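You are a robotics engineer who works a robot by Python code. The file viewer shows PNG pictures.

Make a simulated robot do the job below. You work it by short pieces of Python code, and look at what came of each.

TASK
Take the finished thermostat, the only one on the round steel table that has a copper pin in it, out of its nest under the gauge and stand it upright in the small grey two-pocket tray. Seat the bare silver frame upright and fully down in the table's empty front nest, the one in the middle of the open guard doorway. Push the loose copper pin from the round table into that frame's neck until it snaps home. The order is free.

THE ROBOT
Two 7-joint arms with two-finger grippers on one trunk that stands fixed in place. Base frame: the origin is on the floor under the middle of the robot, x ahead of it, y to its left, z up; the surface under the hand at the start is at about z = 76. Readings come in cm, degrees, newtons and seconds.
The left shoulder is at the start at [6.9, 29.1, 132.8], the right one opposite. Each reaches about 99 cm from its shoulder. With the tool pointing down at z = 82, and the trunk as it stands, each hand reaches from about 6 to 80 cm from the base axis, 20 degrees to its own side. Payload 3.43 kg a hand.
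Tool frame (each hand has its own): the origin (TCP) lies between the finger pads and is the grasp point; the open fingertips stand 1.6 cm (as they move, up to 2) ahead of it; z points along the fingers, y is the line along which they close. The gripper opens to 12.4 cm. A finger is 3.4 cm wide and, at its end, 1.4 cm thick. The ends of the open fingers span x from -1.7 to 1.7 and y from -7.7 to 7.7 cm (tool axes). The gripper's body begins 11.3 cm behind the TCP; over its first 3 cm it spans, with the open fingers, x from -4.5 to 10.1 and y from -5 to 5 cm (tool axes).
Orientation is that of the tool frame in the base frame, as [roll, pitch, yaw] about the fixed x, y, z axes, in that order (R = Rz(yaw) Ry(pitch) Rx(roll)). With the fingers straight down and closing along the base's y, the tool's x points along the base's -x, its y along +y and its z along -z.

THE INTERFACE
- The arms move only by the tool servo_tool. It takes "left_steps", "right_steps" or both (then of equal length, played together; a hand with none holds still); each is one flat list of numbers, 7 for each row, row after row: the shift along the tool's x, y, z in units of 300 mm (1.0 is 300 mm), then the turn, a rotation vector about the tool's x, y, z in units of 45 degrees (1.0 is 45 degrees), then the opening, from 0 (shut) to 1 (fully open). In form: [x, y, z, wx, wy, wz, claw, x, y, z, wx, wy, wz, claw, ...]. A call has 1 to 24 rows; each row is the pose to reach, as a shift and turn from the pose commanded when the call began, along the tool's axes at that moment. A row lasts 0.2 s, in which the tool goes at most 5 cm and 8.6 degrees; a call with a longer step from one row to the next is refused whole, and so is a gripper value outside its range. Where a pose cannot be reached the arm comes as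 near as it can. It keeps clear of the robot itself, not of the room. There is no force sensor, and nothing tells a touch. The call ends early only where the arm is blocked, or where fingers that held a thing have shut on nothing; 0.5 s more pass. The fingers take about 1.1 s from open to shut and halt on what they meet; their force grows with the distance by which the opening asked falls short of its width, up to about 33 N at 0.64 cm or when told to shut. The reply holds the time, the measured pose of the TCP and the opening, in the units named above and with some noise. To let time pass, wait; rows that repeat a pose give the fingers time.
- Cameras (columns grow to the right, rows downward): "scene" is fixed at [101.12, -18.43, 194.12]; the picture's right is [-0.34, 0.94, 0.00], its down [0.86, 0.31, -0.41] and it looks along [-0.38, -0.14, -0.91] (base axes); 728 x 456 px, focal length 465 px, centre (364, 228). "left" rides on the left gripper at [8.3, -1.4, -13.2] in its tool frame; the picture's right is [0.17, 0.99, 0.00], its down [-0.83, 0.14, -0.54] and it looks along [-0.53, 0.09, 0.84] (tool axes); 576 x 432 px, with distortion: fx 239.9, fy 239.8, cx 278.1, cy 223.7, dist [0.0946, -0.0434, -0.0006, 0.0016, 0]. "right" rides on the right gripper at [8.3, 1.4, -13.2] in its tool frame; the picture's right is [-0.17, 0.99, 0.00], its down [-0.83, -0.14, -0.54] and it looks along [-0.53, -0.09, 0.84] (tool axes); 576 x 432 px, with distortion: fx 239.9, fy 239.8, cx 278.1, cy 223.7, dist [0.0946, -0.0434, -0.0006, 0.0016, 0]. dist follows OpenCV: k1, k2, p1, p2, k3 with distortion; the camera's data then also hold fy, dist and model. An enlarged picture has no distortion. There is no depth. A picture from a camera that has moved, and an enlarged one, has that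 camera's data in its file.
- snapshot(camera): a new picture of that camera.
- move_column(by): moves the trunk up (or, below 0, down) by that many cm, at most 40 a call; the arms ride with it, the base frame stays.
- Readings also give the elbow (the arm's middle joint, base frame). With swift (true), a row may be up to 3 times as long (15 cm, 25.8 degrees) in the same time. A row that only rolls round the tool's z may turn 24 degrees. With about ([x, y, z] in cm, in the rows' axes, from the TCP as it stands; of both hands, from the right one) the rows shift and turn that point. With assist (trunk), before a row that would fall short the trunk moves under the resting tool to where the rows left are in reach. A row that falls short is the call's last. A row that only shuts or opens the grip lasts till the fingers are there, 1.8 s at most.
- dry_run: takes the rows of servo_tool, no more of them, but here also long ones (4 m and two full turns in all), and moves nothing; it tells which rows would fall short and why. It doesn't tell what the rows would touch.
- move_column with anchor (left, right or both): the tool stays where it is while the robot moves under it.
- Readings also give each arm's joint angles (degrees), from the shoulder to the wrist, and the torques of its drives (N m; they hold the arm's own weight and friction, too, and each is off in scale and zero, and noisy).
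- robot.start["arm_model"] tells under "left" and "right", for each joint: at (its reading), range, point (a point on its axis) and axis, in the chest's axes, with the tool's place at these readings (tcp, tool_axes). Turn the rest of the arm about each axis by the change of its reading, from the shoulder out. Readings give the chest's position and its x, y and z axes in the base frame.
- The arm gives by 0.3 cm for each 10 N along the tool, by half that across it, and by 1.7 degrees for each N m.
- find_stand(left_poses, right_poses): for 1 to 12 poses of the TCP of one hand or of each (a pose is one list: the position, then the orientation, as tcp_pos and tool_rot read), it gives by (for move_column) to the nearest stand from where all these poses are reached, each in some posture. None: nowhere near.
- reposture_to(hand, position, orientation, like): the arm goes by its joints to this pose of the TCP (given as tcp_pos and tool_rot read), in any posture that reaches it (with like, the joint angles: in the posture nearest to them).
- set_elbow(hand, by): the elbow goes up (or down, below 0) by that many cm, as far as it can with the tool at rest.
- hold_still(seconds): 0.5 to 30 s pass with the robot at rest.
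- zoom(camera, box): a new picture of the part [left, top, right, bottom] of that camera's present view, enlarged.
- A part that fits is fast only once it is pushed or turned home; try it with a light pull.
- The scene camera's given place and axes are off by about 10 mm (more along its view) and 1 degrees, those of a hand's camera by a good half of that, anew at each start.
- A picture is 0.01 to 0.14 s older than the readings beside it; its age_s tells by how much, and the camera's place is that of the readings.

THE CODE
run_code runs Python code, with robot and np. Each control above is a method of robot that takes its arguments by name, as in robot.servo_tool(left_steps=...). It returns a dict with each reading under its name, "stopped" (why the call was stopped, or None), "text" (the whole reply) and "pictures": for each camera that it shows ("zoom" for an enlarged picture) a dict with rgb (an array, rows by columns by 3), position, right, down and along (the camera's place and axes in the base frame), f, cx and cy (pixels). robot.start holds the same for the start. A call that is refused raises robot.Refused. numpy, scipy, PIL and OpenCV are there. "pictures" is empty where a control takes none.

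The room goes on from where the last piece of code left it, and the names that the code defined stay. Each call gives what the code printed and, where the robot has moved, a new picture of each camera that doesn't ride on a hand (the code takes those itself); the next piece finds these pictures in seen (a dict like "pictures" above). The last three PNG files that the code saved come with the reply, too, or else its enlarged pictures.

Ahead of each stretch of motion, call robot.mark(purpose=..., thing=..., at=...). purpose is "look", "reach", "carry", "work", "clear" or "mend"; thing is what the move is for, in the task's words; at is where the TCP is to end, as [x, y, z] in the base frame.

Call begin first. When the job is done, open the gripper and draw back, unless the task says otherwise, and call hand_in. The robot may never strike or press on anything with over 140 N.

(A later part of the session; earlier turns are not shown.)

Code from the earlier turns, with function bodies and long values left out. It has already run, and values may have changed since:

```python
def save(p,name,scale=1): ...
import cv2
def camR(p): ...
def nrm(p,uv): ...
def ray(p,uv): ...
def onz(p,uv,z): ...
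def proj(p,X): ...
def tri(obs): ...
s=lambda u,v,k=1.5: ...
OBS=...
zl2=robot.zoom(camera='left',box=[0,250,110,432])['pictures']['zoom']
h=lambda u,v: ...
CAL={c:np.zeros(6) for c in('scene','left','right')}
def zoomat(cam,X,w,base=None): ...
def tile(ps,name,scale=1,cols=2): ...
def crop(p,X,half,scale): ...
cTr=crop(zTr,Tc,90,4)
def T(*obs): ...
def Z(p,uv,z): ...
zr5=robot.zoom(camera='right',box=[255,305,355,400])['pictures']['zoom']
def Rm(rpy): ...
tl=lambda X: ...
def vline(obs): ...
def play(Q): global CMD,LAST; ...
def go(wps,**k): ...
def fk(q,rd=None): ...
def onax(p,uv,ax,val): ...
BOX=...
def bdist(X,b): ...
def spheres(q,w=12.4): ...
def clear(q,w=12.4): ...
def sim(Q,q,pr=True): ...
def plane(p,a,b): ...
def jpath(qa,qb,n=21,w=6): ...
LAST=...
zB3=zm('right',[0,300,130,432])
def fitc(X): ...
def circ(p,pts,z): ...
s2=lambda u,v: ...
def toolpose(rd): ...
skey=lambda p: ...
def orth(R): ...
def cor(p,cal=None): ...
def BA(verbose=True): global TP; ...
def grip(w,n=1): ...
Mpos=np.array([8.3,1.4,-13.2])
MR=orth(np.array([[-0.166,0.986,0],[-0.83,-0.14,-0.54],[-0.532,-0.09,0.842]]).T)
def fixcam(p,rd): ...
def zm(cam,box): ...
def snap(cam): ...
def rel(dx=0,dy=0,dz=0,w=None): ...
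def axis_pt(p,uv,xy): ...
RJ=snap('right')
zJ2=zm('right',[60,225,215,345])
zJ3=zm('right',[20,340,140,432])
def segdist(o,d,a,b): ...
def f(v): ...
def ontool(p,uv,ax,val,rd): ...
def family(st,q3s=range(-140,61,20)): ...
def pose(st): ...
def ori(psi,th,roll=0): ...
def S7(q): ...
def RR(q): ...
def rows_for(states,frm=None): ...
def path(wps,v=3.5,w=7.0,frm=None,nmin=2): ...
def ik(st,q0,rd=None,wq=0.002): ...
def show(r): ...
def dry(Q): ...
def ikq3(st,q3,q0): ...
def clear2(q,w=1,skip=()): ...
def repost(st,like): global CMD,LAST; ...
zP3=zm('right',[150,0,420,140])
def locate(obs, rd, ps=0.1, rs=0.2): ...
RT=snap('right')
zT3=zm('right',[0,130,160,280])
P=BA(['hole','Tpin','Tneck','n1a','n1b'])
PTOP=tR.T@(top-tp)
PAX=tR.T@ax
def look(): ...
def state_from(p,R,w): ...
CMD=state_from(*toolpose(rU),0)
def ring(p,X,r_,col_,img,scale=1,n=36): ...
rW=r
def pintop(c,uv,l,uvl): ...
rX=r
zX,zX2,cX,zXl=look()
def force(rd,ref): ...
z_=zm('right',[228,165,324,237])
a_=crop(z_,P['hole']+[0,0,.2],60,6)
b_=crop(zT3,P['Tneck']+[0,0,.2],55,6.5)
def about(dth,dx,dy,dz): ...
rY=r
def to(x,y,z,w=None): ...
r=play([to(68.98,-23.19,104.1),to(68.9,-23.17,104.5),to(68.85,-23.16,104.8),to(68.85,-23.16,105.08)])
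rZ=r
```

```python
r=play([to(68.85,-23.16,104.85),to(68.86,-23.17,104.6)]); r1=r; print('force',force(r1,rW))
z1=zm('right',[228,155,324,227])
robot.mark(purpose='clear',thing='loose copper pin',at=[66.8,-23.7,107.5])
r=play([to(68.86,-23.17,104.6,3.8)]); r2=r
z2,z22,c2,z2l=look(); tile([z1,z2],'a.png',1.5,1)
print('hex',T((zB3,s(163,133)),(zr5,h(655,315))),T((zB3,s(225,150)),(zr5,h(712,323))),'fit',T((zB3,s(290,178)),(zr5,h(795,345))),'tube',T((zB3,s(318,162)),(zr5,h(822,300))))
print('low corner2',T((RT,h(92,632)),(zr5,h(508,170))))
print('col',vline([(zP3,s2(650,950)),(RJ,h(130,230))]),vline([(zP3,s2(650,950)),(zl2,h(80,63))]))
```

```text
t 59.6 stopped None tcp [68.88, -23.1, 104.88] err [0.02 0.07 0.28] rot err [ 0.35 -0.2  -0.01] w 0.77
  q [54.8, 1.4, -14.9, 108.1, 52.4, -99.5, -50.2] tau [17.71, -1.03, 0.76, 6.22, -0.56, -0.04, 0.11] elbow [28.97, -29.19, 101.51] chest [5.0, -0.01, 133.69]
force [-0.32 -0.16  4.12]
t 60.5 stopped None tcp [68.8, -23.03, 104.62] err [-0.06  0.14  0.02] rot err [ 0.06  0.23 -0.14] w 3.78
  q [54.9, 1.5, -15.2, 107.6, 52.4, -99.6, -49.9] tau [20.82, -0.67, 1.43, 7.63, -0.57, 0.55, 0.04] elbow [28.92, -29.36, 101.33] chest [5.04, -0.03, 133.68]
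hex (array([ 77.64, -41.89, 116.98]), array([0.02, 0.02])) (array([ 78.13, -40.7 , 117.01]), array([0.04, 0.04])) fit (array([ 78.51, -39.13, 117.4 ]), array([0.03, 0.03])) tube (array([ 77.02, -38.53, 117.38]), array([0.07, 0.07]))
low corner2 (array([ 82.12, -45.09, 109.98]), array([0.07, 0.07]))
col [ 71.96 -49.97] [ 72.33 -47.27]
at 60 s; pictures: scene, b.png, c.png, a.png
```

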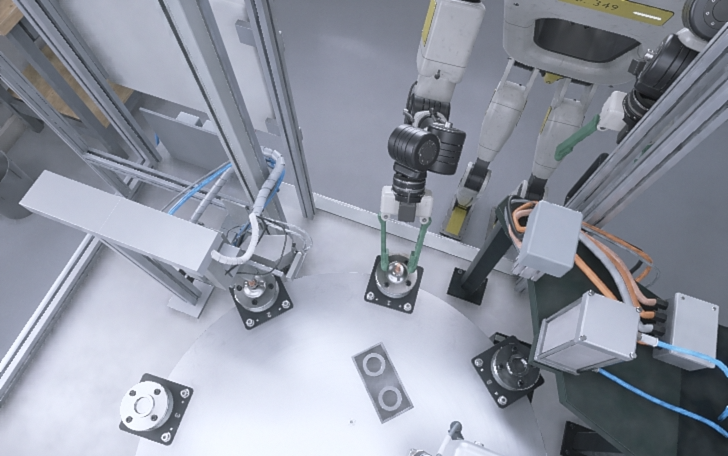

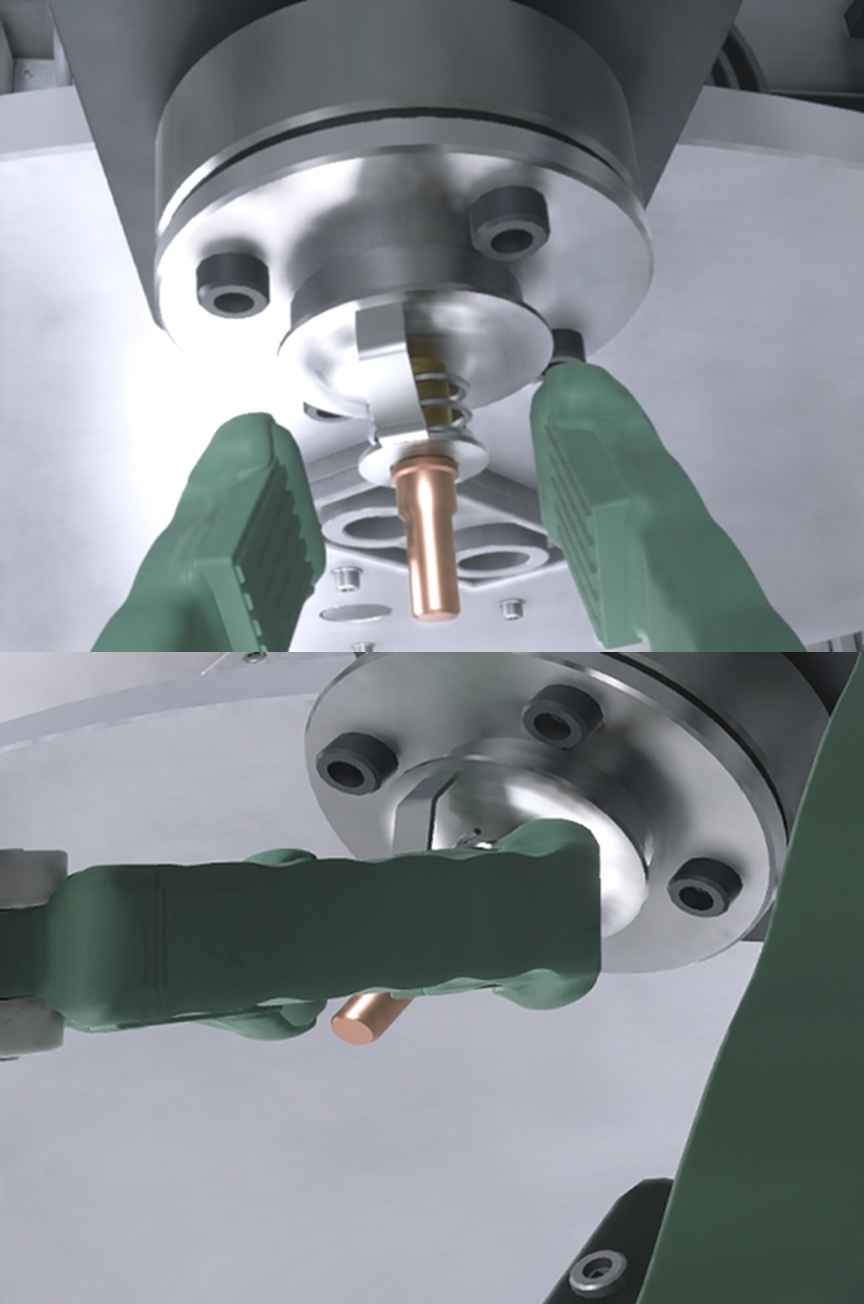

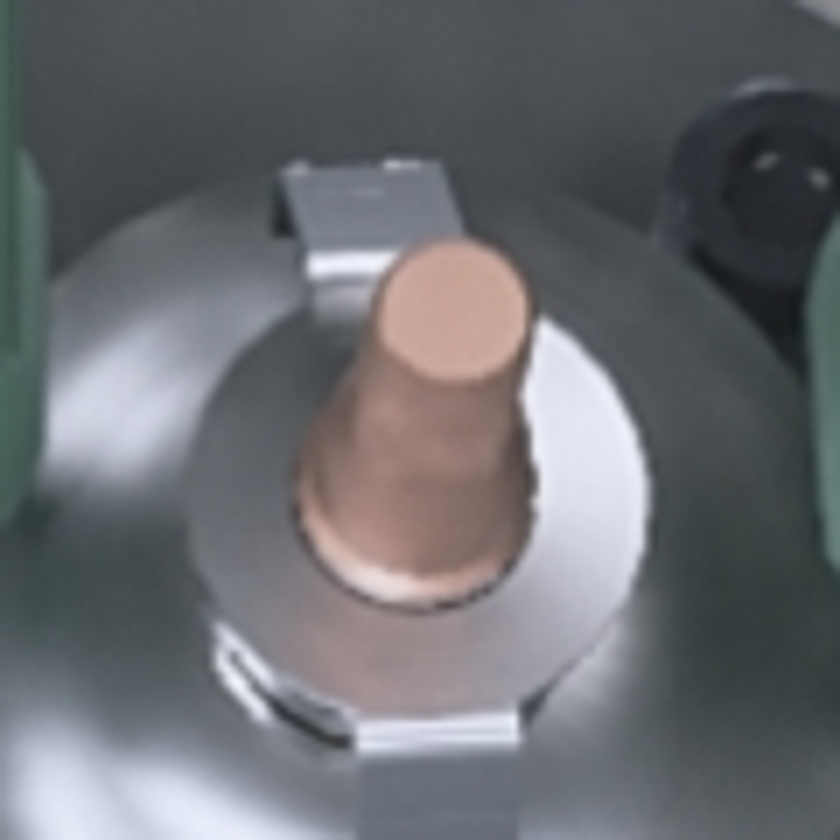

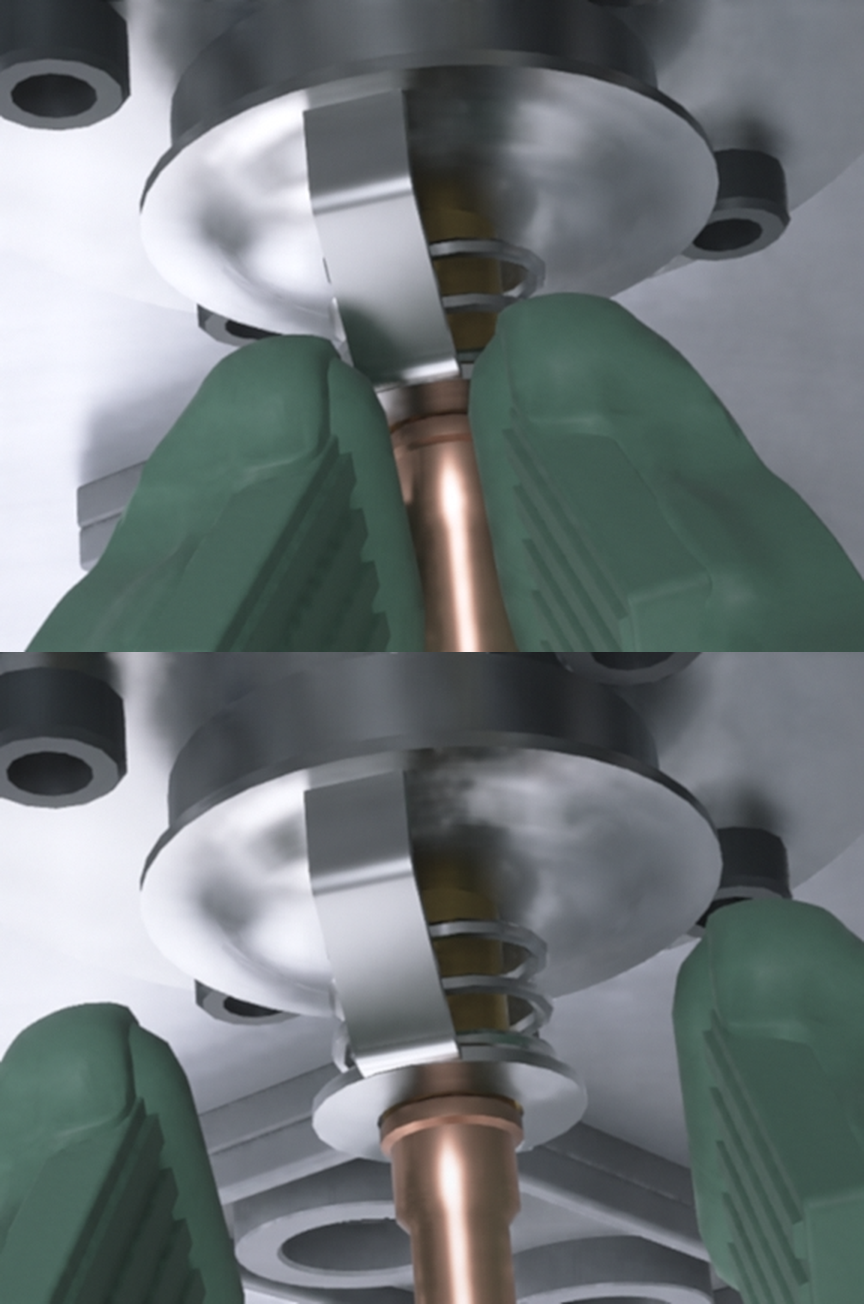

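```python
import itertools
def boxpts(lo,hi,n=4): return np.array(list(itertools.product(*[np.linspace(a,b,n) for a,b in zip(lo,hi)])))
def handpts(w):
    out={}
    F=[]
    for sy in(-1,1):
        for z in np.linspace(-11.3,1.2,14):
            t=(z+10.3)/11.6; yc=3.9+(w/2+.8-3.9)*t; hx=1.7 if z>0 else 1.5
            for x in(-hx,0,hx):
                for dy in(-.8,.8 if z>-9 else 1.2): F.append([x,sy*(yc+dy),z])
        for x in(-1.2,0,1.2): F.append([x,sy*(w/2+.8),1.95])
    out['finger']=np.array(F); out['body']=boxpts([-2.4,-5,-15.6],[2.4,5,-11.3],5); out['bbox']=boxpts([-4.5,-1.6,-15.4],[-2.3,1.6,-11.3])
    out['flange']=np.array([[3.5*np.cos(a),3.5*np.sin(a),z] for a in np.linspace(0,6.28,16) for z in(-16,-19,-21)])
    out['cam']=np.vstack([(Mpos+MR@CAL['right'][3:]*k)+boxpts([-1.5,-1.5,-2.2],[1.5,1.5,.2],3)@MR.T for k in(0,1)])
    return out
def cyl(c,r_,z0,z1): return lambda X:np.hypot(np.maximum(0,np.linalg.norm(X[:,:2]-c,axis=1)-r_),np.maximum(0,np.maximum(z0-X[:,2],X[:,2]-z1)))
def prism(poly,z0,z1):
    pl=np.array(poly,np.float32)
    return lambda X:np.hypot(np.maximum(0,[-cv2.pointPolygonTest(pl,(float(x),float(y)),True) for x,y in X[:,:2]]),np.maximum(0,np.maximum(z0-X[:,2],X[:,2]-z1)))
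bx=lambda lo,hi:(lambda X:bdist(X,(lo,hi)))
OB={'low':prism([(79.4,-46.9),(82.1,-45.1),(86,-47),(86,-56),(79.4,-56)],109.9,125),'hex':prism([(77.5,-41.9),(78,-38.4),(85,-38.4),(85,-56),(77.5,-56)],116.9,130),'tube':bx([75.8,-46,117.1],[78.5,-37.9,127]),
'column':bx([67.5,-55,76],[74.3,-49.3,200]),'bundle':bx(*BOX['bundle']),'post':bx(*BOX['post']),'panel':bx(*BOX['panel']),'gpost':bx(*BOX['gpost']),'g1':bx(*BOX['g1']),'g3':bx(*BOX['g3']),'green2':bx(*BOX['green2']),
'table':cyl([109.8,-20.2],39.8,90,96.05),'nest1':cyl([70.17,-22.76],4.55,96,100.6),'plate1':bx([65,-28.7,96],[77.4,-16.7,96.65]),'scr1':cyl([75.98,-26.58],.7,96,97.6),'scr2':cyl([75.4,-18.15],.7,96,97.6),'frame':cyl([70.15,-22.73],2.5,100,103.05),'pin':cyl([70.15,-22.73],.6,100,105.8),
'nest2':cyl([83.85,-50.15],4.55,96,100.6),'tray':prism([(84.5,-20.8),(89.7,-25.8),(99.6,-15.5),(94.4,-10.5)],96,97.5)}
def fine(st,q=None,n=4):
    st=S7(st); R=RR(st); D={}
    for hn,H in handpts(max(st[5],2.2)).items():
        X=st[:3]+H@R.T
        for k,f in OB.items(): D[hn+'/'+k]=f(X).min()
    if q is not None:
        S=spheres(q)[0][:18]
        for k,f in OB.items(): D['arm/'+k]=(f(S[:,:3])-S[:,3]).min()
    return ' '.join('%s %.1f'%(k,D[k]) for k in sorted(D,key=D.get)[:n])
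def check(Q,step=1,q=None):
    q=np.array(LAST['right_joint angles']) if q is None else q
    for i,st in enumerate(Q):
        q,e=ik(st,q)
        if i%step==0 or i==len(Q)-1: print(st[:5].round(0),q.round(0),'e%.1f'%e,fine(st,q))
    return q
TN=np.array([83.85,-50.17,102.97])
def gT(psi,th,z=103.5):
    a=np.radians(psi); return np.array([TN[0]-.68*np.cos(a),TN[1]-.68*np.sin(a),z,psi,th,3.8,0])
for psi in(-36,-40,-44):
    for th in (25,27,29): g=gT(psi,th); g2=g.copy(); g2[2]+=1.4; g2[5]=2.2; print(psi,th,fine(g2,n=5))
PRET=gT(-41,27,104); PRET[:2]+=7.5*np.array([-np.cos(np.radians(41)),np.sin(np.radians(41))])
Q=path([[66.2,-24,107.3,11,46,3.8,-2],[68.5,-31.5,107.5,-12,37,3.8,0],[74,-40.7,104.8,-35,29,3.8,0],PRET],v=3,w=6); print(len(Q),dry(Q)); q=check(Q)
```

```text
-36 25 finger/column 0.2 body/column 0.9 finger/low 1.3 bbox/tube 2.1 finger/nest2 2.3
-36 27 finger/column 0.0 body/column 0.8 finger/low 1.2 bbox/tube 1.6 finger/nest2 2.2
-36 29 finger/column 0.0 body/column 0.6 finger/low 1.0 bbox/tube 1.1 bbox/hex 1.9
-40 25 finger/column 0.8 finger/low 1.3 body/column 1.7 bbox/tube 1.7 finger/nest2 2.3
-40 27 finger/column 0.7 finger/low 1.2 bbox/tube 1.3 body/column 1.5 bbox/hex 2.0
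-40 29 finger/column 0.6 bbox/tube 0.8 finger/low 1.0 body/column 1.3 bbox/hex 1.5
-44 25 finger/low 1.3 finger/column 1.5 bbox/tube 1.6 bbox/hex 2.2 finger/nest2 2.3
-44 27 finger/low 1.2 bbox/tube 1.2 finger/column 1.4 bbox/hex 1.7 flange/tube 2.2
-44 29 bbox/tube 0.8 finger/low 1.0 finger/column 1.3 bbox/hex 1.3 flange/tube 1.7
15 every row is in reach
[ 68. -23. 105.  13.  49.] [  54.    3.  -17.  111.   53. -100.  -48.] e0.0 finger/frame 0.7 finger/pin 1.3 finger/nest1 2.5 finger/plate1 6.4
[ 67. -24. 107.  12.  47.] [  54.    7.  -20.  115.   53. -102.  -42.] e0.0 finger/frame 2.2 finger/pin 2.3 finger/nest1 4.0 finger/plate1 7.9
[ 66. -24. 107.   9.  45.] [  53.    9.  -21.  117.   54. -100.  -39.] e0.0 finger/pin 2.2 finger/frame 2.5 finger/nest1 4.5 finger/plate1 8.4
[ 67. -26. 107.   5.  43.] [ 52.  11. -23. 118.  55. -97. -34.] e0.0 finger/pin 1.6 finger/frame 2.3 finger/nest1 4.6 finger/plate1 8.5
[ 67. -27. 107.   0.  41.] [ 53.  15. -26. 118.  56. -94. -27.] e0.0 finger/pin 2.0 finger/frame 2.3 finger/nest1 4.7 finger/plate1 8.6
[ 68. -29. 107.  -5.  39.] [ 54.  20. -32. 117.  57. -92. -18.] e0.0 finger/frame 2.7 finger/pin 2.8 finger/nest1 4.7 finger/plate1 8.7
[ 68. -31. 107. -10.  38.] [ 57.  26. -38. 116.  59. -91.  -9.] e0.0 finger/frame 3.4 finger/pin 4.3 finger/nest1 4.8 finger/plate1 8.7
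[ 69. -33. 107. -15.  36.] [ 61.  30. -46. 114.  61. -90.   0.] e0.0 finger/frame 4.7 finger/nest1 5.1 finger/pin 5.7 finger/plate1 8.7
[ 70. -35. 107. -21.  34.] [ 65.  34. -54. 111.  63. -89.   9.] e0.0 finger/nest1 5.9 finger/frame 6.2 finger/pin 6.9 arm/panel 8.4
[ 71. -37. 106. -26.  32.] [ 70.  36. -62. 106.  65. -88.  16.] e0.0 arm/panel 6.8 finger/frame 7.2 finger/nest1 7.2 finger/pin 7.6
[ 73. -39. 105. -31.  30.] [ 73.  36. -66. 100.  67. -88.  20.] e0.0 arm/panel 6.1 finger/column 6.5 cam/nest1 6.6 finger/table 7.2
[ 74. -41. 105. -35.  29.] [ 73.  35. -66.  95.  67. -86.  21.] e0.0 finger/column 4.5 cam/nest1 5.4 cam/plate1 6.2 arm/panel 6.3
[ 76. -43. 104. -38.  28.] [ 72.  33. -62.  89.  64. -83.  22.] e0.0 finger/column 2.7 cam/nest1 4.6 cam/plate1 5.2 finger/nest2 5.6
[ 77. -44. 104. -40.  27.] [ 71.  31. -58.  85.  61. -80.  23.] e0.0 finger/column 2.1 finger/nest2 4.0 cam/nest1 4.2 cam/plate1 5.0
[ 78. -45. 104. -41.  27.] [ 71.  30. -56.  83.  60. -78.  24.] e0.0 finger/column 1.9 finger/nest2 3.3 cam/nest1 4.1 cam/plate1 5.0
at 60 s; pictures: scene
```

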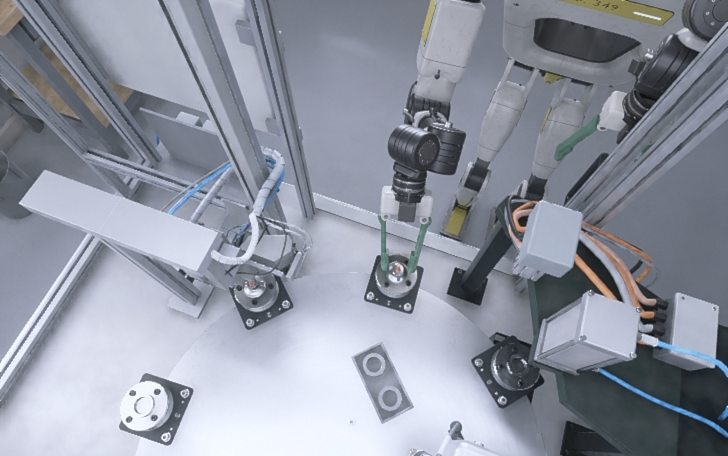

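```python
PRET=gT(-45,26,104); PRET[:2]+=8*np.array([-.707,.707]); print(PRET)
Q=path([[66.0,-24,107.5,11,46,3.8,-2],[68.8,-31.5,107.6,-14,36,3.8,0],[74,-40,105,-38,28,3.8,0],PRET],v=3,w=6); d=dry(Q); print(len(Q),d); q=check(Q,3); assert d.startswith('every')
robot.mark(purpose='reach',thing='finished thermostat',at=[float(v) for v in gT(-45,26)[:3]])
r=play(Q); r3=r
R3=snap('right'); z31=zm('right',[205,150,355,270]); z3s=zm('scene',[215,215,365,335]); z3l=zm('left',[0,250,110,335])
save(R3,'a.png',2); save(z31,'b.png',2); tile([z3s,z3l],'c.png',1.5,1)
```

```text
[ 77.71 -44.03 104.   -45.    26.     3.8    0.  ]
16 every row is in reach
[ 68. -23. 105.  13.  49.] [  54.    3.  -17.  110.   53. -101.  -48.] e0.0 finger/frame 0.7 finger/pin 1.3 finger/nest1 2.4 finger/plate1 6.4
[ 66. -25. 108.   6.  43.] [ 52.  11. -23. 118.  54. -98. -34.] e0.0 finger/pin 1.9 finger/frame 2.5 finger/nest1 4.7 finger/plate1 8.6
[ 68. -30. 108.  -9.  38.] [ 57.  25. -38. 116.  58. -91.  -9.] e0.0 finger/frame 2.9 finger/pin 3.4 finger/nest1 4.9 finger/plate1 8.8
[ 71. -35. 107. -24.  32.] [ 72.  38. -65. 109.  62. -91.  21.] e0.0 arm/panel 6.1 finger/nest1 6.2 finger/frame 6.3 finger/pin 6.6
[ 74. -40. 105. -39.  28.] [ 82.  36. -79.  94.  64. -92.  35.] e0.0 cam/nest1 4.1 arm/panel 4.4 finger/column 5.1 cam/frame 5.7
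[ 78. -44. 104. -45.  26.] [ 78.  32. -70.  81.  59. -85.  36.] e0.0 cam/nest1 2.3 finger/column 2.6 finger/nest2 3.7 cam/plate1 4.2
t 64.1 stopped None tcp [77.68, -43.93, 104.19] err [-0.03  0.1   0.19] rot err [-0.16  0.02 -0.27] w 3.78
  q [79.6, 32.2, -71.6, 81.1, 56.0, -86.8, 39.8] tau [24.63, 4.14, 8.72, 4.39, 0.82, 0.84, -0.06] elbow [35.02, -47.03, 114.0] chest [5.0, -0.1, 133.57]
at 64 s; pictures: scene, a.png, b.png, c.png
```

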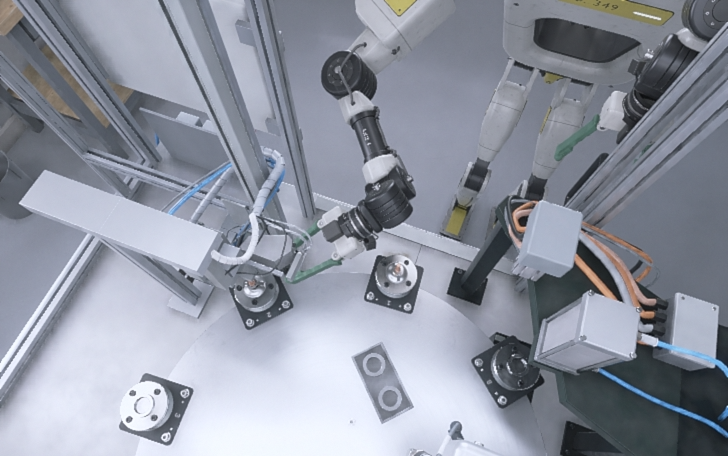

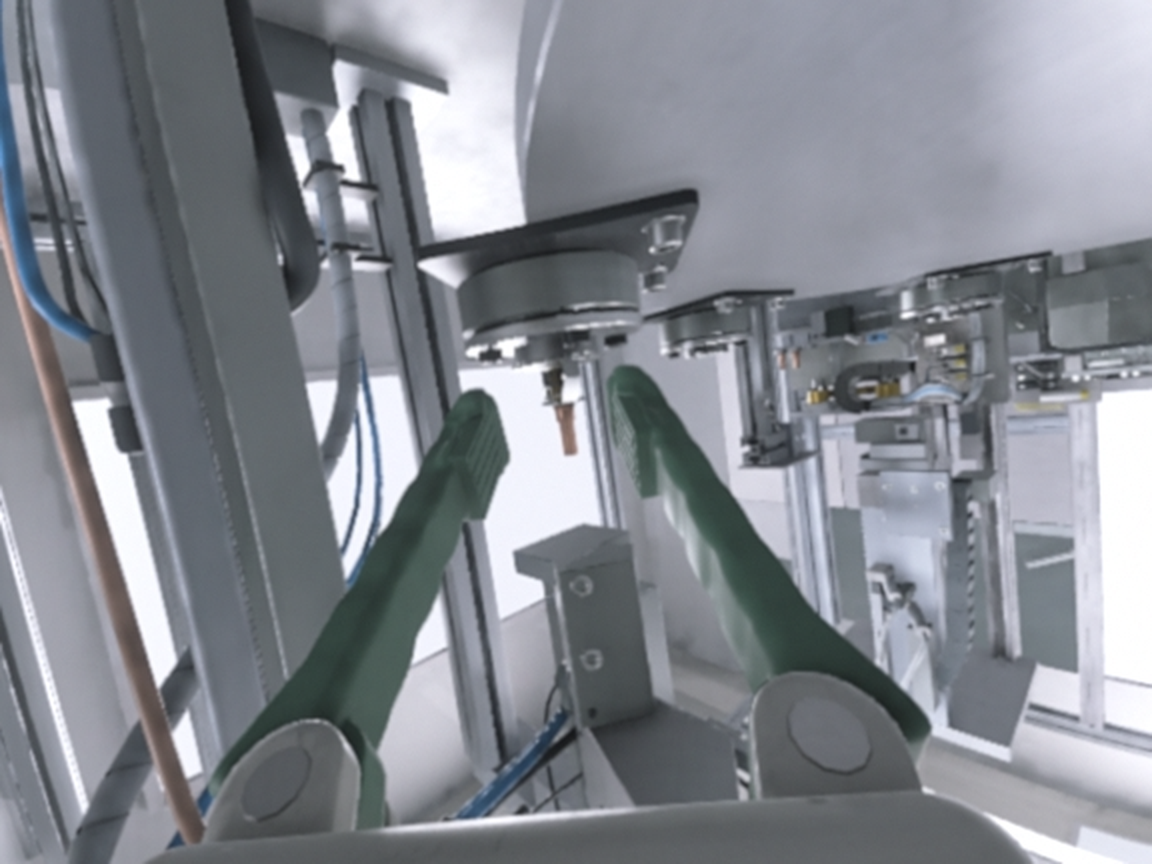

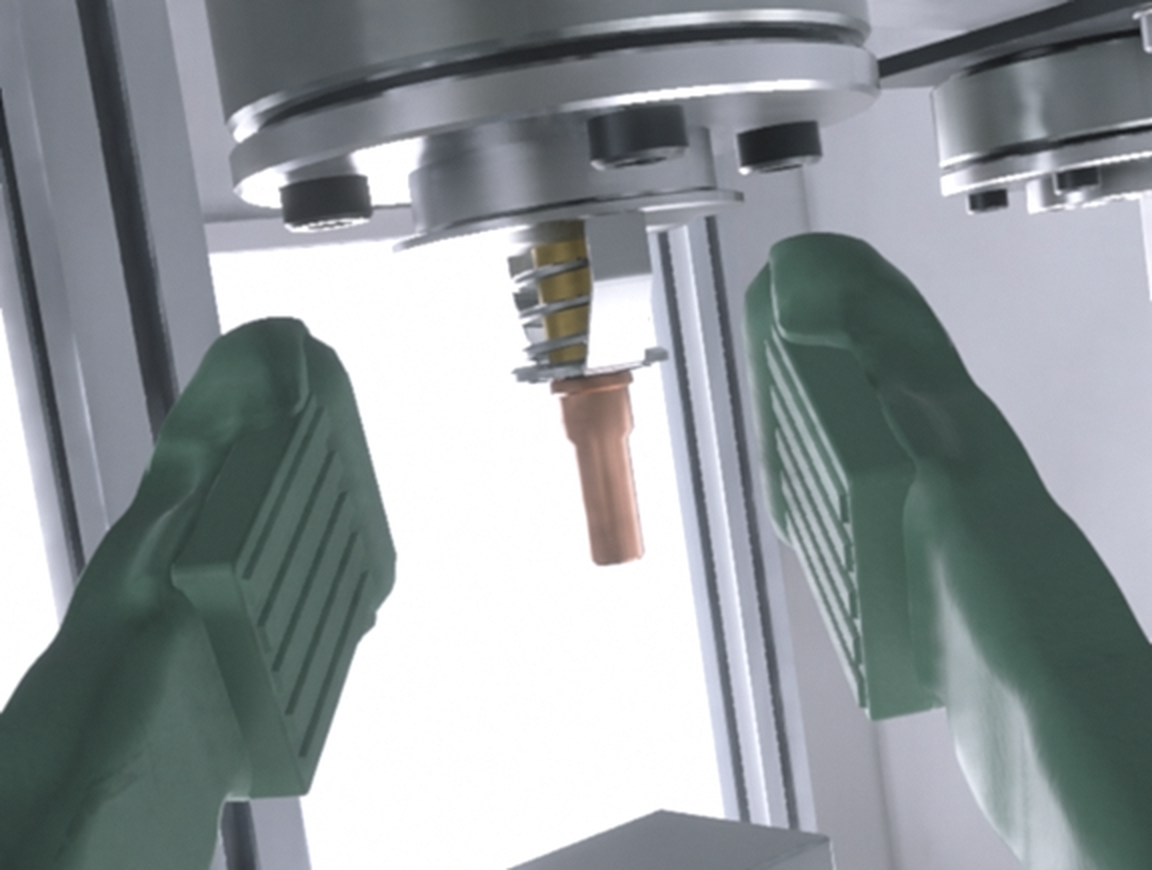

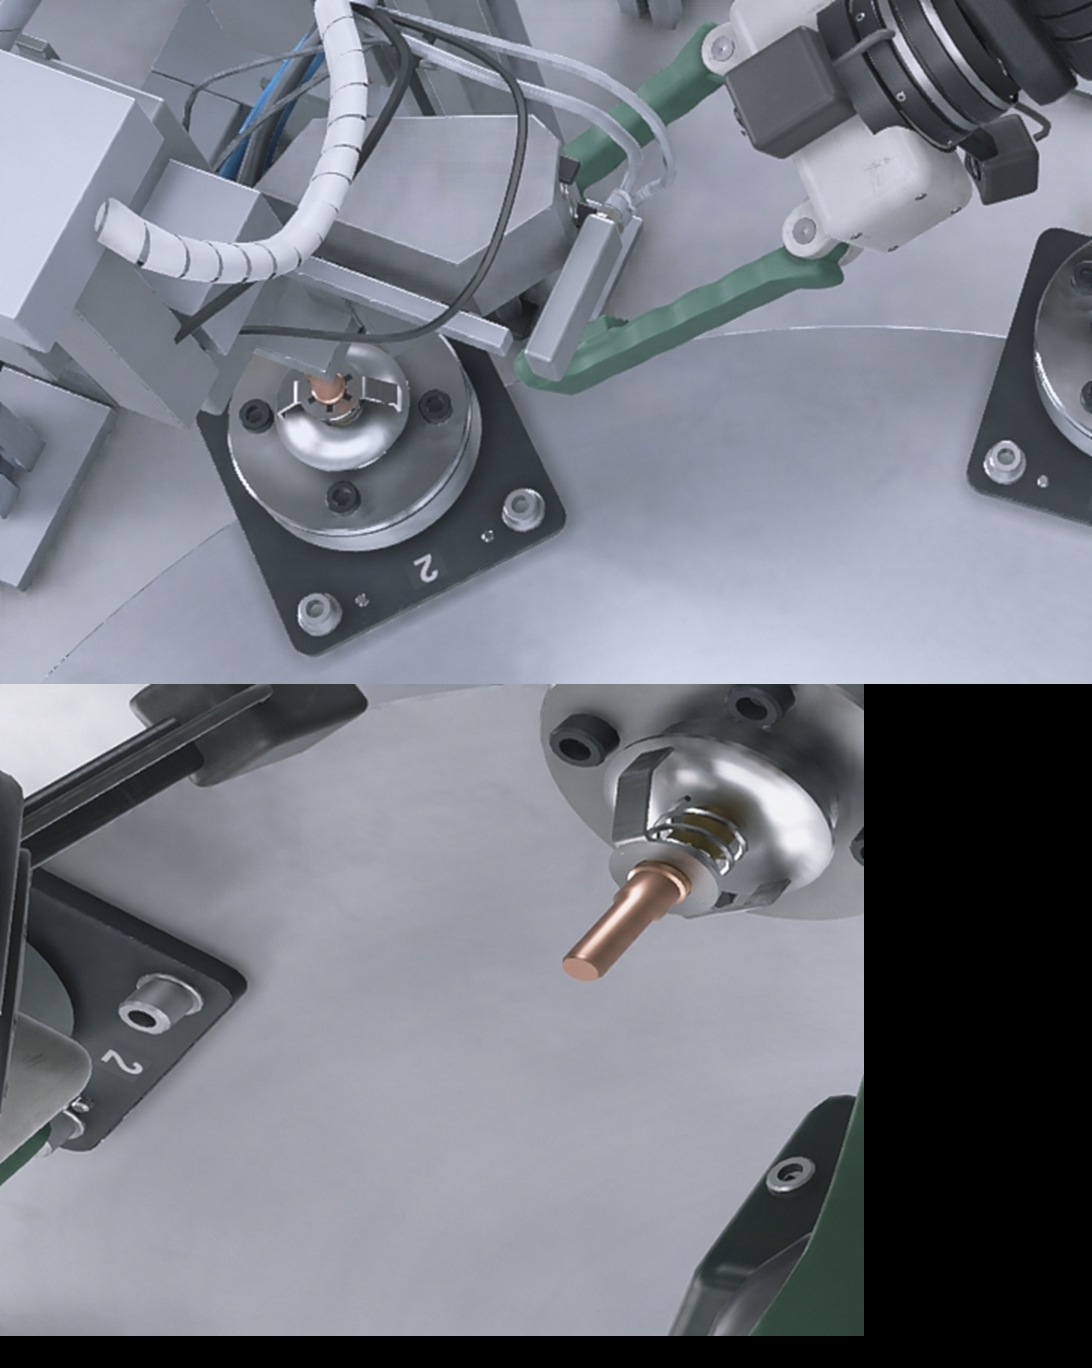

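```python
z32=zm('right',[235,245,385,405]); z33=zm('right',[200,80,360,190]); tile([z32,z33],'a.png',1.5,1)
new=[(z31,h(640,158),'n2s1'),(z31,h(781,164),'n2s2'),(z31,h(619,562),'Tpin'),(z31,h(591,372),'Tneck')]
for p,uv,k in new: OBS[k].append((p,uv))
OBS['n2s3']=[(z31,h(329,222)),(zJ2,h(256,325))]; new.append((z31,h(329,222),'n2s3'))
OBS['Tneck']=[o for o in OBS['Tneck'] if o[0] is not cTr]+[(zT3,s2(105,1087))]
P=BA(['Tneck','Tpin','n2s1','n2s2','n2s3','pock2'])
tp,tR=locate(new,r3)
print('low',T((R3,h(553,566)),(zr5,h(417,107)),(zJ3,s(484,278))),T((R3,h(632,543)),(zr5,h(508,170))),[Z(R3,h(*uv),109.95) for uv in[(513,552),(583,524),(627,531)]])
print('col',vline([(R3,h(300,420)),(zP3,s2(650,950))]))
```

```text
scene [-0.15 -0.05 -0.69 -0.62  0.34 -2.78] [0.11 0.09 0.03 0.15 0.2  0.09]
left [ 0.05 -0.07  0.28  0.46 -0.13 -0.48] [0.13 0.12 0.09 0.09 0.09 0.19]
right [ 0.34  0.05  0.08  0.01  0.31 -0.78] [0.04 0.04 0.04 0.01 0.03 0.03]
stations [[ 0.08  0.02  0.01  0.   -0.01  0.01]
 [-0.05  0.08  0.05  0.02  0.01 -0.  ]
 [-0.05  0.02  0.05 -0.    0.01 -0.  ]
 [-0.02  0.07  0.    0.08  0.01  0.01]
 [ 0.01 -0.06 -0.02 -0.09 -0.01 -0.  ]
 [ 0.   -0.09  0.03 -0.04 -0.02 -0.01]
 [-0.04  0.02  0.01  0.02  0.04  0.01]
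 [-0.03  0.    0.01  0.01  0.02  0.01]
 [-0.02  0.01 -0.05  0.01 -0.01 -0.02]
 [ 0.05 -0.03 -0.09 -0.04 -0.04 -0.03]
 [ 0.04  0.02  0.02  0.02 -0.02  0.  ]
 [ 0.04 -0.02 -0.    0.02  0.03 -0.  ]
 [ 0.01  0.04 -0.    0.03 -0.    0.  ]
 [ 0.02 -0.07 -0.06 -0.04 -0.02  0.02]]
pads [[ 1.21  3.26 -2.17]
 [ 1.21  2.69 -2.17]
 [ 1.21  5.58 -2.32]
 [ 1.21  1.87 -2.36]]
tool res [1.2 0.3 0.4 0.6 0.7 0.5 0.2 0.5 0.3 0.6 0.9 0.6 1.  0.3 1.  0.4 0.9 0.9 0.2 0.5 0.4 0.5 1.1 1. ]
n2s1 [ 82.41 -47.04 100.59] [0.04 0.03 0.04] [0.9 1.2 0.8 0.7 1.3 0.5 0.6 0.8 1.2]
n2s2 [ 86.84 -48.72 100.58] [0.04 0.04 0.04] [0.1 0.  1.5 2.1 1.2 0.2 1.4]
Tpin [ 83.78 -50.12 105.83] [0.07 0.06 0.04] [1.7 1.  1.2 2.1 1.4]
pock2 [ 94.47 -15.61  97.78] [0.05 0.03 0.05] [0.3 0.3 0.8 1.2 0.3]
Tneck [ 83.78 -50.17 103.03] [0.04 0.03 0.04] [1.2 2.1 3.2 0.8]
n2s3 [ 80.69 -51.44 100.57] [0.09 0.12 0.05] [0.7 0.6]
located [ 77.76 -43.98 104.16] reading [77.68, -43.93, 104.19] cmd [ 77.71 -44.03 104.  ] rot [ 0.04 -0.04 -0.24] res 2.3
low (array([ 79.34, -47.03, 109.9 ]), array([0.26, 0.2 , 0.07])) (array([ 82.45, -45.25, 109.61]), array([0.25, 0.25])) [array([ 79.88, -51.12, 109.95]), array([ 84.74, -51.13, 109.95]), array([ 84.72, -47.86, 109.95])]
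col [ 71.79 -51.02]
at 64 s; pictures: a.png
```

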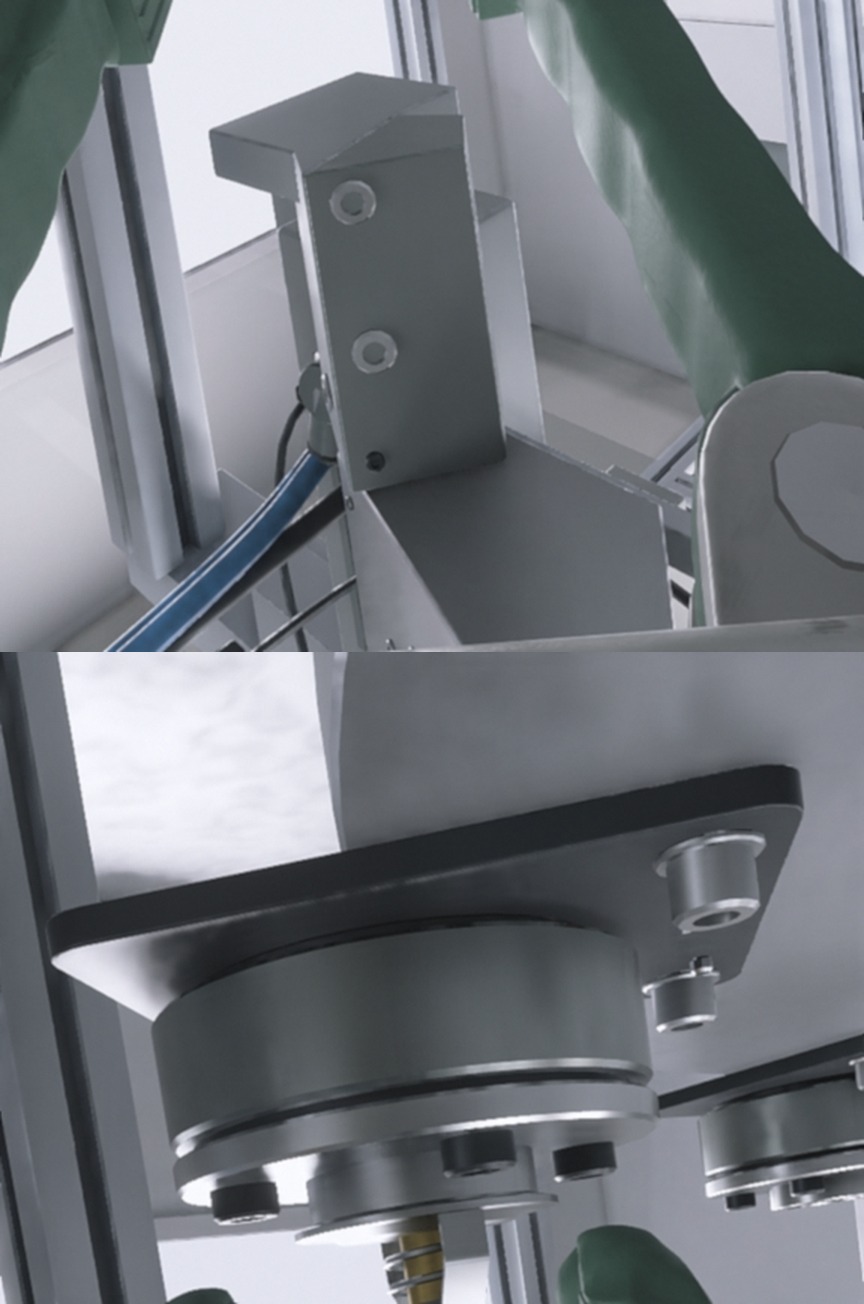

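```python
CMD=state_from(tp,tR,3.8); TN=np.array([83.78,-50.14,103.0]); GT=gT(-45,26,103.55)
Q=path([GT],v=1.6); d=dry(Q); print(len(Q),d); q=check(Q,2); assert d.startswith('every')
r=play(Q); r4=r
z41=zm('right',[205,130,355,250]); z42=zm('right',[160,30,400,330]); z4s=zm('scene',[215,235,335,325])
save(z41,'a.png',2); save(z42,'b.png',2); save(z4s,'c.png',1.5)
```

```text
7 every row is in reach
[ 78. -44. 104. -45.  26.] [ 79.  32. -69.  80.  55. -85.  39.] e0.0 cam/nest1 2.3 finger/column 2.6 finger/nest2 3.3 cam/frame 4.3
[ 80. -46. 104. -45.  26.] [ 76.  30. -60.  76.  48. -80.  39.] e0.0 finger/nest2 1.5 finger/column 2.3 bbox/tube 3.7 cam/nest1 3.7
[ 82. -49. 104. -45.  26.] [ 74.  28. -52.  71.  41. -74.  40.] e0.0 finger/nest2 1.0 finger/column 1.8 bbox/tube 2.8 finger/low 3.0
[ 83. -50. 104. -45.  26.] [ 74.  27. -49.  68.  38. -71.  40.] e0.0 finger/nest2 0.9 finger/column 1.6 finger/low 2.4 body/column 2.5
t 66.0 stopped None tcp [83.28, -49.51, 103.43] err [-0.02  0.15 -0.12] rot err [-0.19  0.05  0.04] w 3.78
  q [73.8, 26.5, -48.6, 67.6, 38.8, -70.2, 39.1] tau [25.69, 4.93, 7.88, 6.64, 0.9, 0.82, 0.01] elbow [35.01, -44.35, 111.0] chest [5.0, -0.09, 133.57]
at 66 s; pictures: scene, a.png, b.png, c.png
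```

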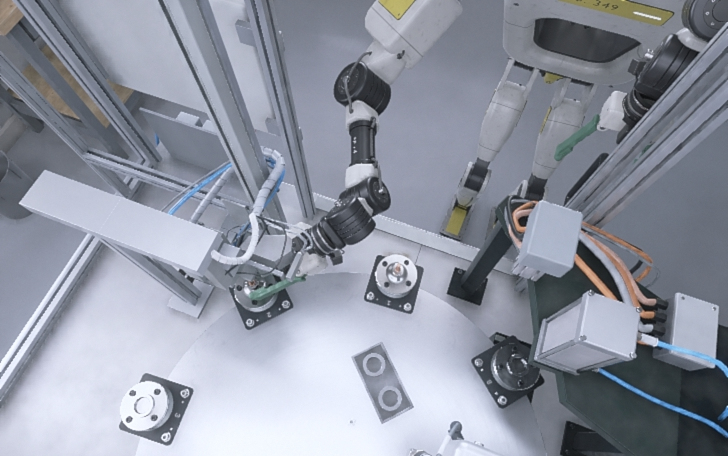

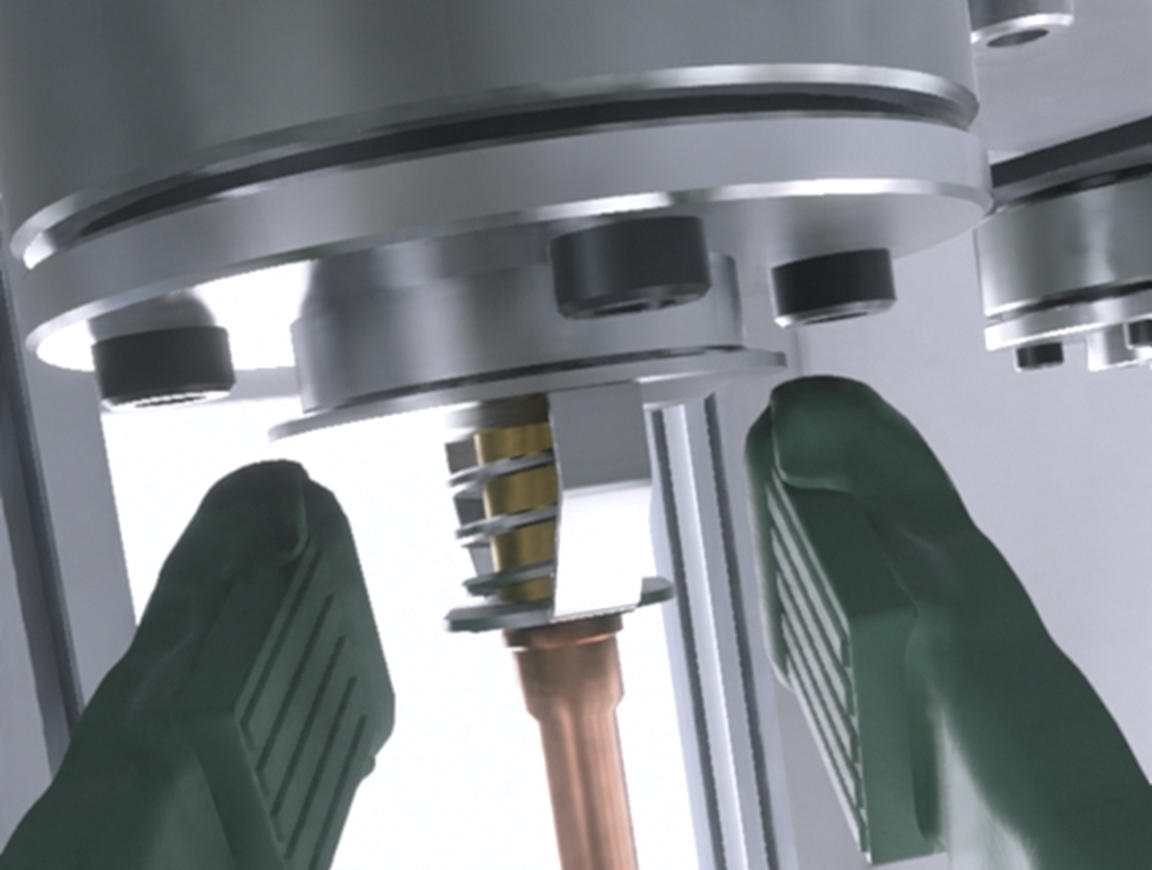

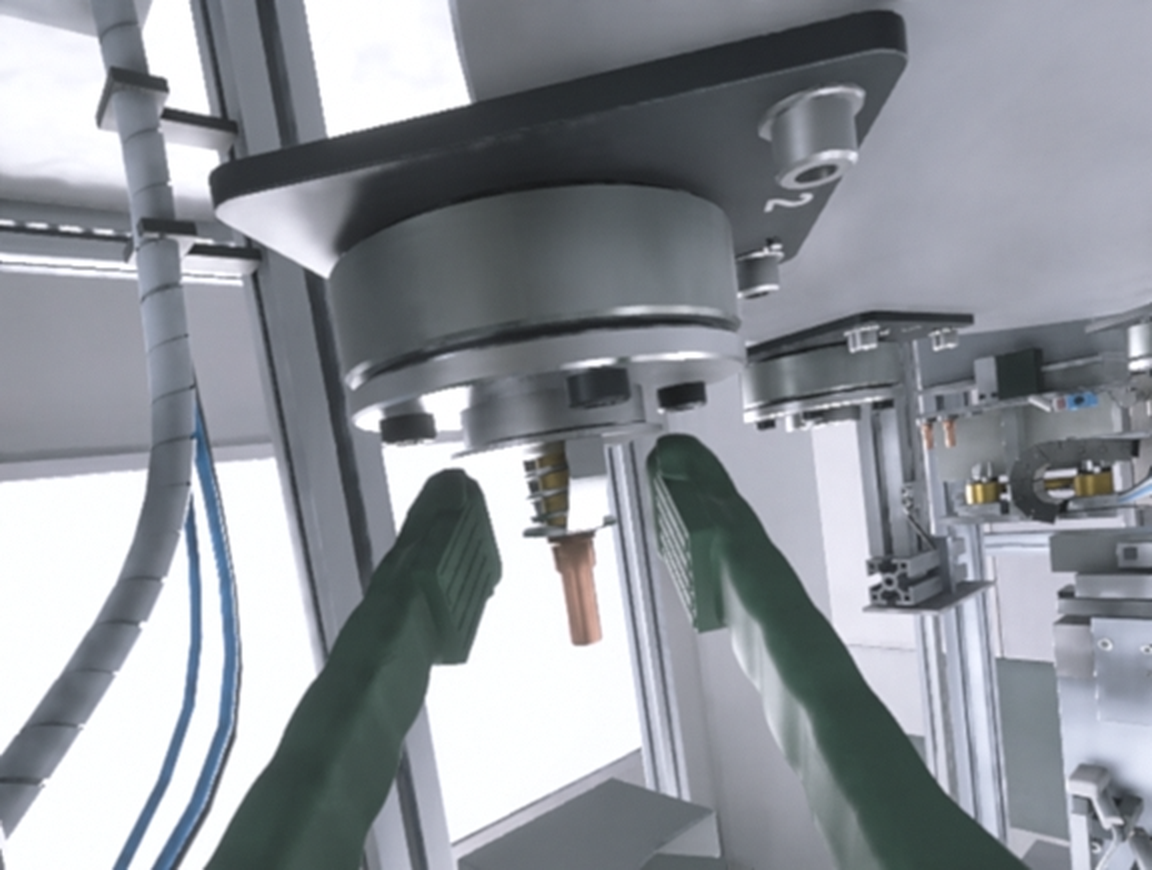

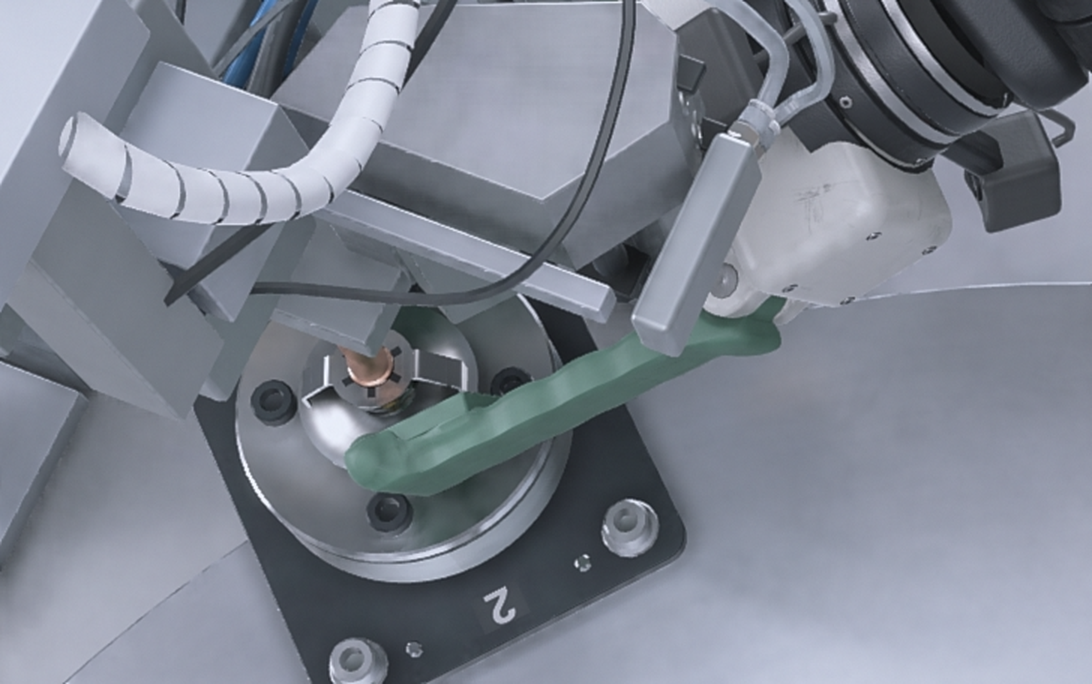

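```python
tp,tR=locate([(z41,h(632,303),'n2s1'),(z41,h(834,316),'n2s2'),(z41,h(168,402),'n2s3'),(z41,h(1018,37),'n2p2'),(z42,h(815,175),'n2p1'),(z42,h(586,643),'Tpin'),(z41,h(560,613),'Tneck')],r4)
print(tR.T@(P['Tneck']-tp))
CMD=state_from(tp,tR,3.8)
r=play([rel(w=0)]); r5=r
z51=zm('right',[205,130,355,250]); save(z51,'a.png',2)
c=CMD; PK=P['pock2']
OUT=[[c[0],c[1],c[2]+1.45,c[3],c[4],0,c[6]]]
W=[[84.3,-45.5,105.05,-41,26,0,0],[87,-39.5,105.2,-27,26,0,0],[91.5,-30,107,-9,26,0,0],[93.8,-20.5,106.5,-2,26,0,0],[PK[0]-.7,PK[1]+.03,102.3,-2,26,0,0]]
Q=path(W,frm=np.array(OUT[0]),v=2.6,w=6); print(len(Q),dry(np.vstack([OUT,Q]))); q=check(np.vstack([OUT,Q,[[PK[0]-.7,PK[1]+.03,100.35,-2,26,3.8,0]]]))
```

```text
located [ 83.27 -49.56 103.36] reading [83.28, -49.51, 103.43] cmd [ 83.3  -49.66 103.55] rot [0.05 0.08 0.02] res 3.1
[-0.06 -0.07  0.86]
t 66.7 stopped None tcp [83.28, -49.54, 103.43] err [0.01 0.02 0.07] rot err [-0.25 -0.03  0.02] w 2.08
  q [73.7, 26.5, -48.6, 67.6, 38.8, -70.2, 39.1] tau [26.76, 3.91, 7.39, 6.78, 0.92, 0.85, 0.04] elbow [35.01, -44.35, 111.0] chest [5.0, -0.11, 133.57]
19 every row is in reach
[ 83. -50. 105. -45.  26.] [ 75.  27. -49.  69.  39. -72.  38.] e0.0 finger/low 1.3 bbox/tube 1.5 finger/column 1.7 bbox/hex 2.0
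[ 83. -49. 105. -45.  26.] [ 75.  27. -49.  69.  39. -72.  38.] e0.0 finger/low 1.4 bbox/tube 1.4 bbox/hex 2.0 finger/nest2 2.2
[ 84. -47. 105. -43.  26.] [ 75.  26. -50.  69.  39. -72.  38.] e0.0 bbox/tube 1.3 finger/low 1.5 bbox/hex 1.9 flange/tube 2.2
[ 84. -45. 105. -41.  26.] [ 75.  25. -50.  70.  38. -71.  38.] e0.0 bbox/tube 1.5 finger/low 1.7 bbox/hex 2.2 finger/nest2 2.4
[ 85. -43. 105. -36.  26.] [ 74.  24. -47.  71.  34. -69.  37.] e0.0 bbox/tube 1.7 finger/low 2.1 bbox/hex 2.3 finger/nest2 2.5
[ 86. -41. 105. -31.  26.] [ 72.  23. -43.  73.  28. -65.  37.] e0.0 bbox/tube 1.9 bbox/hex 2.4 cam/nest1 2.6 finger/low 2.8
[ 87. -39. 105. -26.  26.] [ 71.  22. -40.  73.  23. -62.  37.] e0.0 cam/nest1 2.1 bbox/tube 2.6 bbox/hex 2.8 cam/frame 3.3
[ 88. -37. 106. -22.  26.] [ 71.  21. -37.  73.  18. -60.  36.] e0.0 cam/nest1 2.1 cam/frame 2.7 body/tube 3.2 bbox/tube 3.4
[ 89. -35. 106. -18.  26.] [ 71.  19. -34.  72.  13. -57.  36.] e0.0 cam/frame 2.2 cam/nest1 2.4 body/tube 2.8 body/hex 3.4
[ 90. -33. 107. -14.  26.] [ 72.  18. -32.  71.   8. -55.  36.] e0.0 cam/frame 1.9 cam/nest1 2.8 body/tube 3.2 body/hex 3.7
[ 91. -31. 107. -11.  26.] [ 73.  16. -31.  70.   4. -53.  35.] e0.0 cam/frame 1.8 cam/nest1 3.0 cam/pin 3.4 body/tube 4.2
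[ 92. -29. 107.  -8.  26.] [ 74.  15. -31.  68.   3. -52.  35.] e0.0 cam/frame 1.9 cam/nest1 3.0 cam/pin 3.3 body/tube 5.6
[ 92. -27. 107.  -6.  26.] [ 75.  13. -31.  66.   1. -50.  35.] e0.0 cam/frame 2.0 cam/nest1 2.8 cam/pin 3.5 cam/scr1 5.9
[ 93. -25. 107.  -4.  26.] [ 76.  11. -32.  63.   1. -49.  35.] e0.0 cam/frame 2.2 cam/nest1 2.8 cam/pin 3.7 arm/pin 5.6
[ 94. -23. 107.  -3.  26.] [ 77.  10. -33.  61.   1. -47.  34.] e0.0 cam/frame 2.7 cam/nest1 2.8 cam/pin 4.2 arm/pin 5.2
[ 94. -21. 107.  -2.  26.] [ 78.   8. -34.  59.   2. -47.  34.] e0.0 cam/nest1 3.0 cam/frame 3.6 cam/pin 5.0 arm/pin 5.0
[ 94. -19. 106.  -2.  26.] [ 78.   6. -36.  58.   4. -46.  34.] e0.0 cam/nest1 3.2 cam/frame 4.5 cam/scr2 4.6 arm/pin 4.6
[ 94. -17. 104.  -2.  26.] [ 78.   5. -38.  55.   6. -45.  35.] e0.0 cam/scr2 3.3 cam/nest1 3.9 arm/pin 3.9 cam/plate1 4.0
[ 94. -16. 103.  -2.  26.] [ 78.   3. -39.  53.   7. -43.  35.] e0.0 cam/scr2 3.0 cam/plate1 3.1 cam/table 3.3 finger/tray 3.4
[ 94. -16. 102.  -2.  26.] [ 78.   3. -39.  52.   8. -42.  35.] e0.0 cam/table 2.6 finger/tray 2.7 cam/plate1 2.9 cam/scr2 3.1
[ 94. -16. 100.  -2.  26.] [ 77.   2. -40.  49.   9. -40.  35.] e0.0 cam/table 0.7 finger/tray 0.8 cam/plate1 1.9 finger/table 2.2
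at 67 s; pictures: scene, a.png
```

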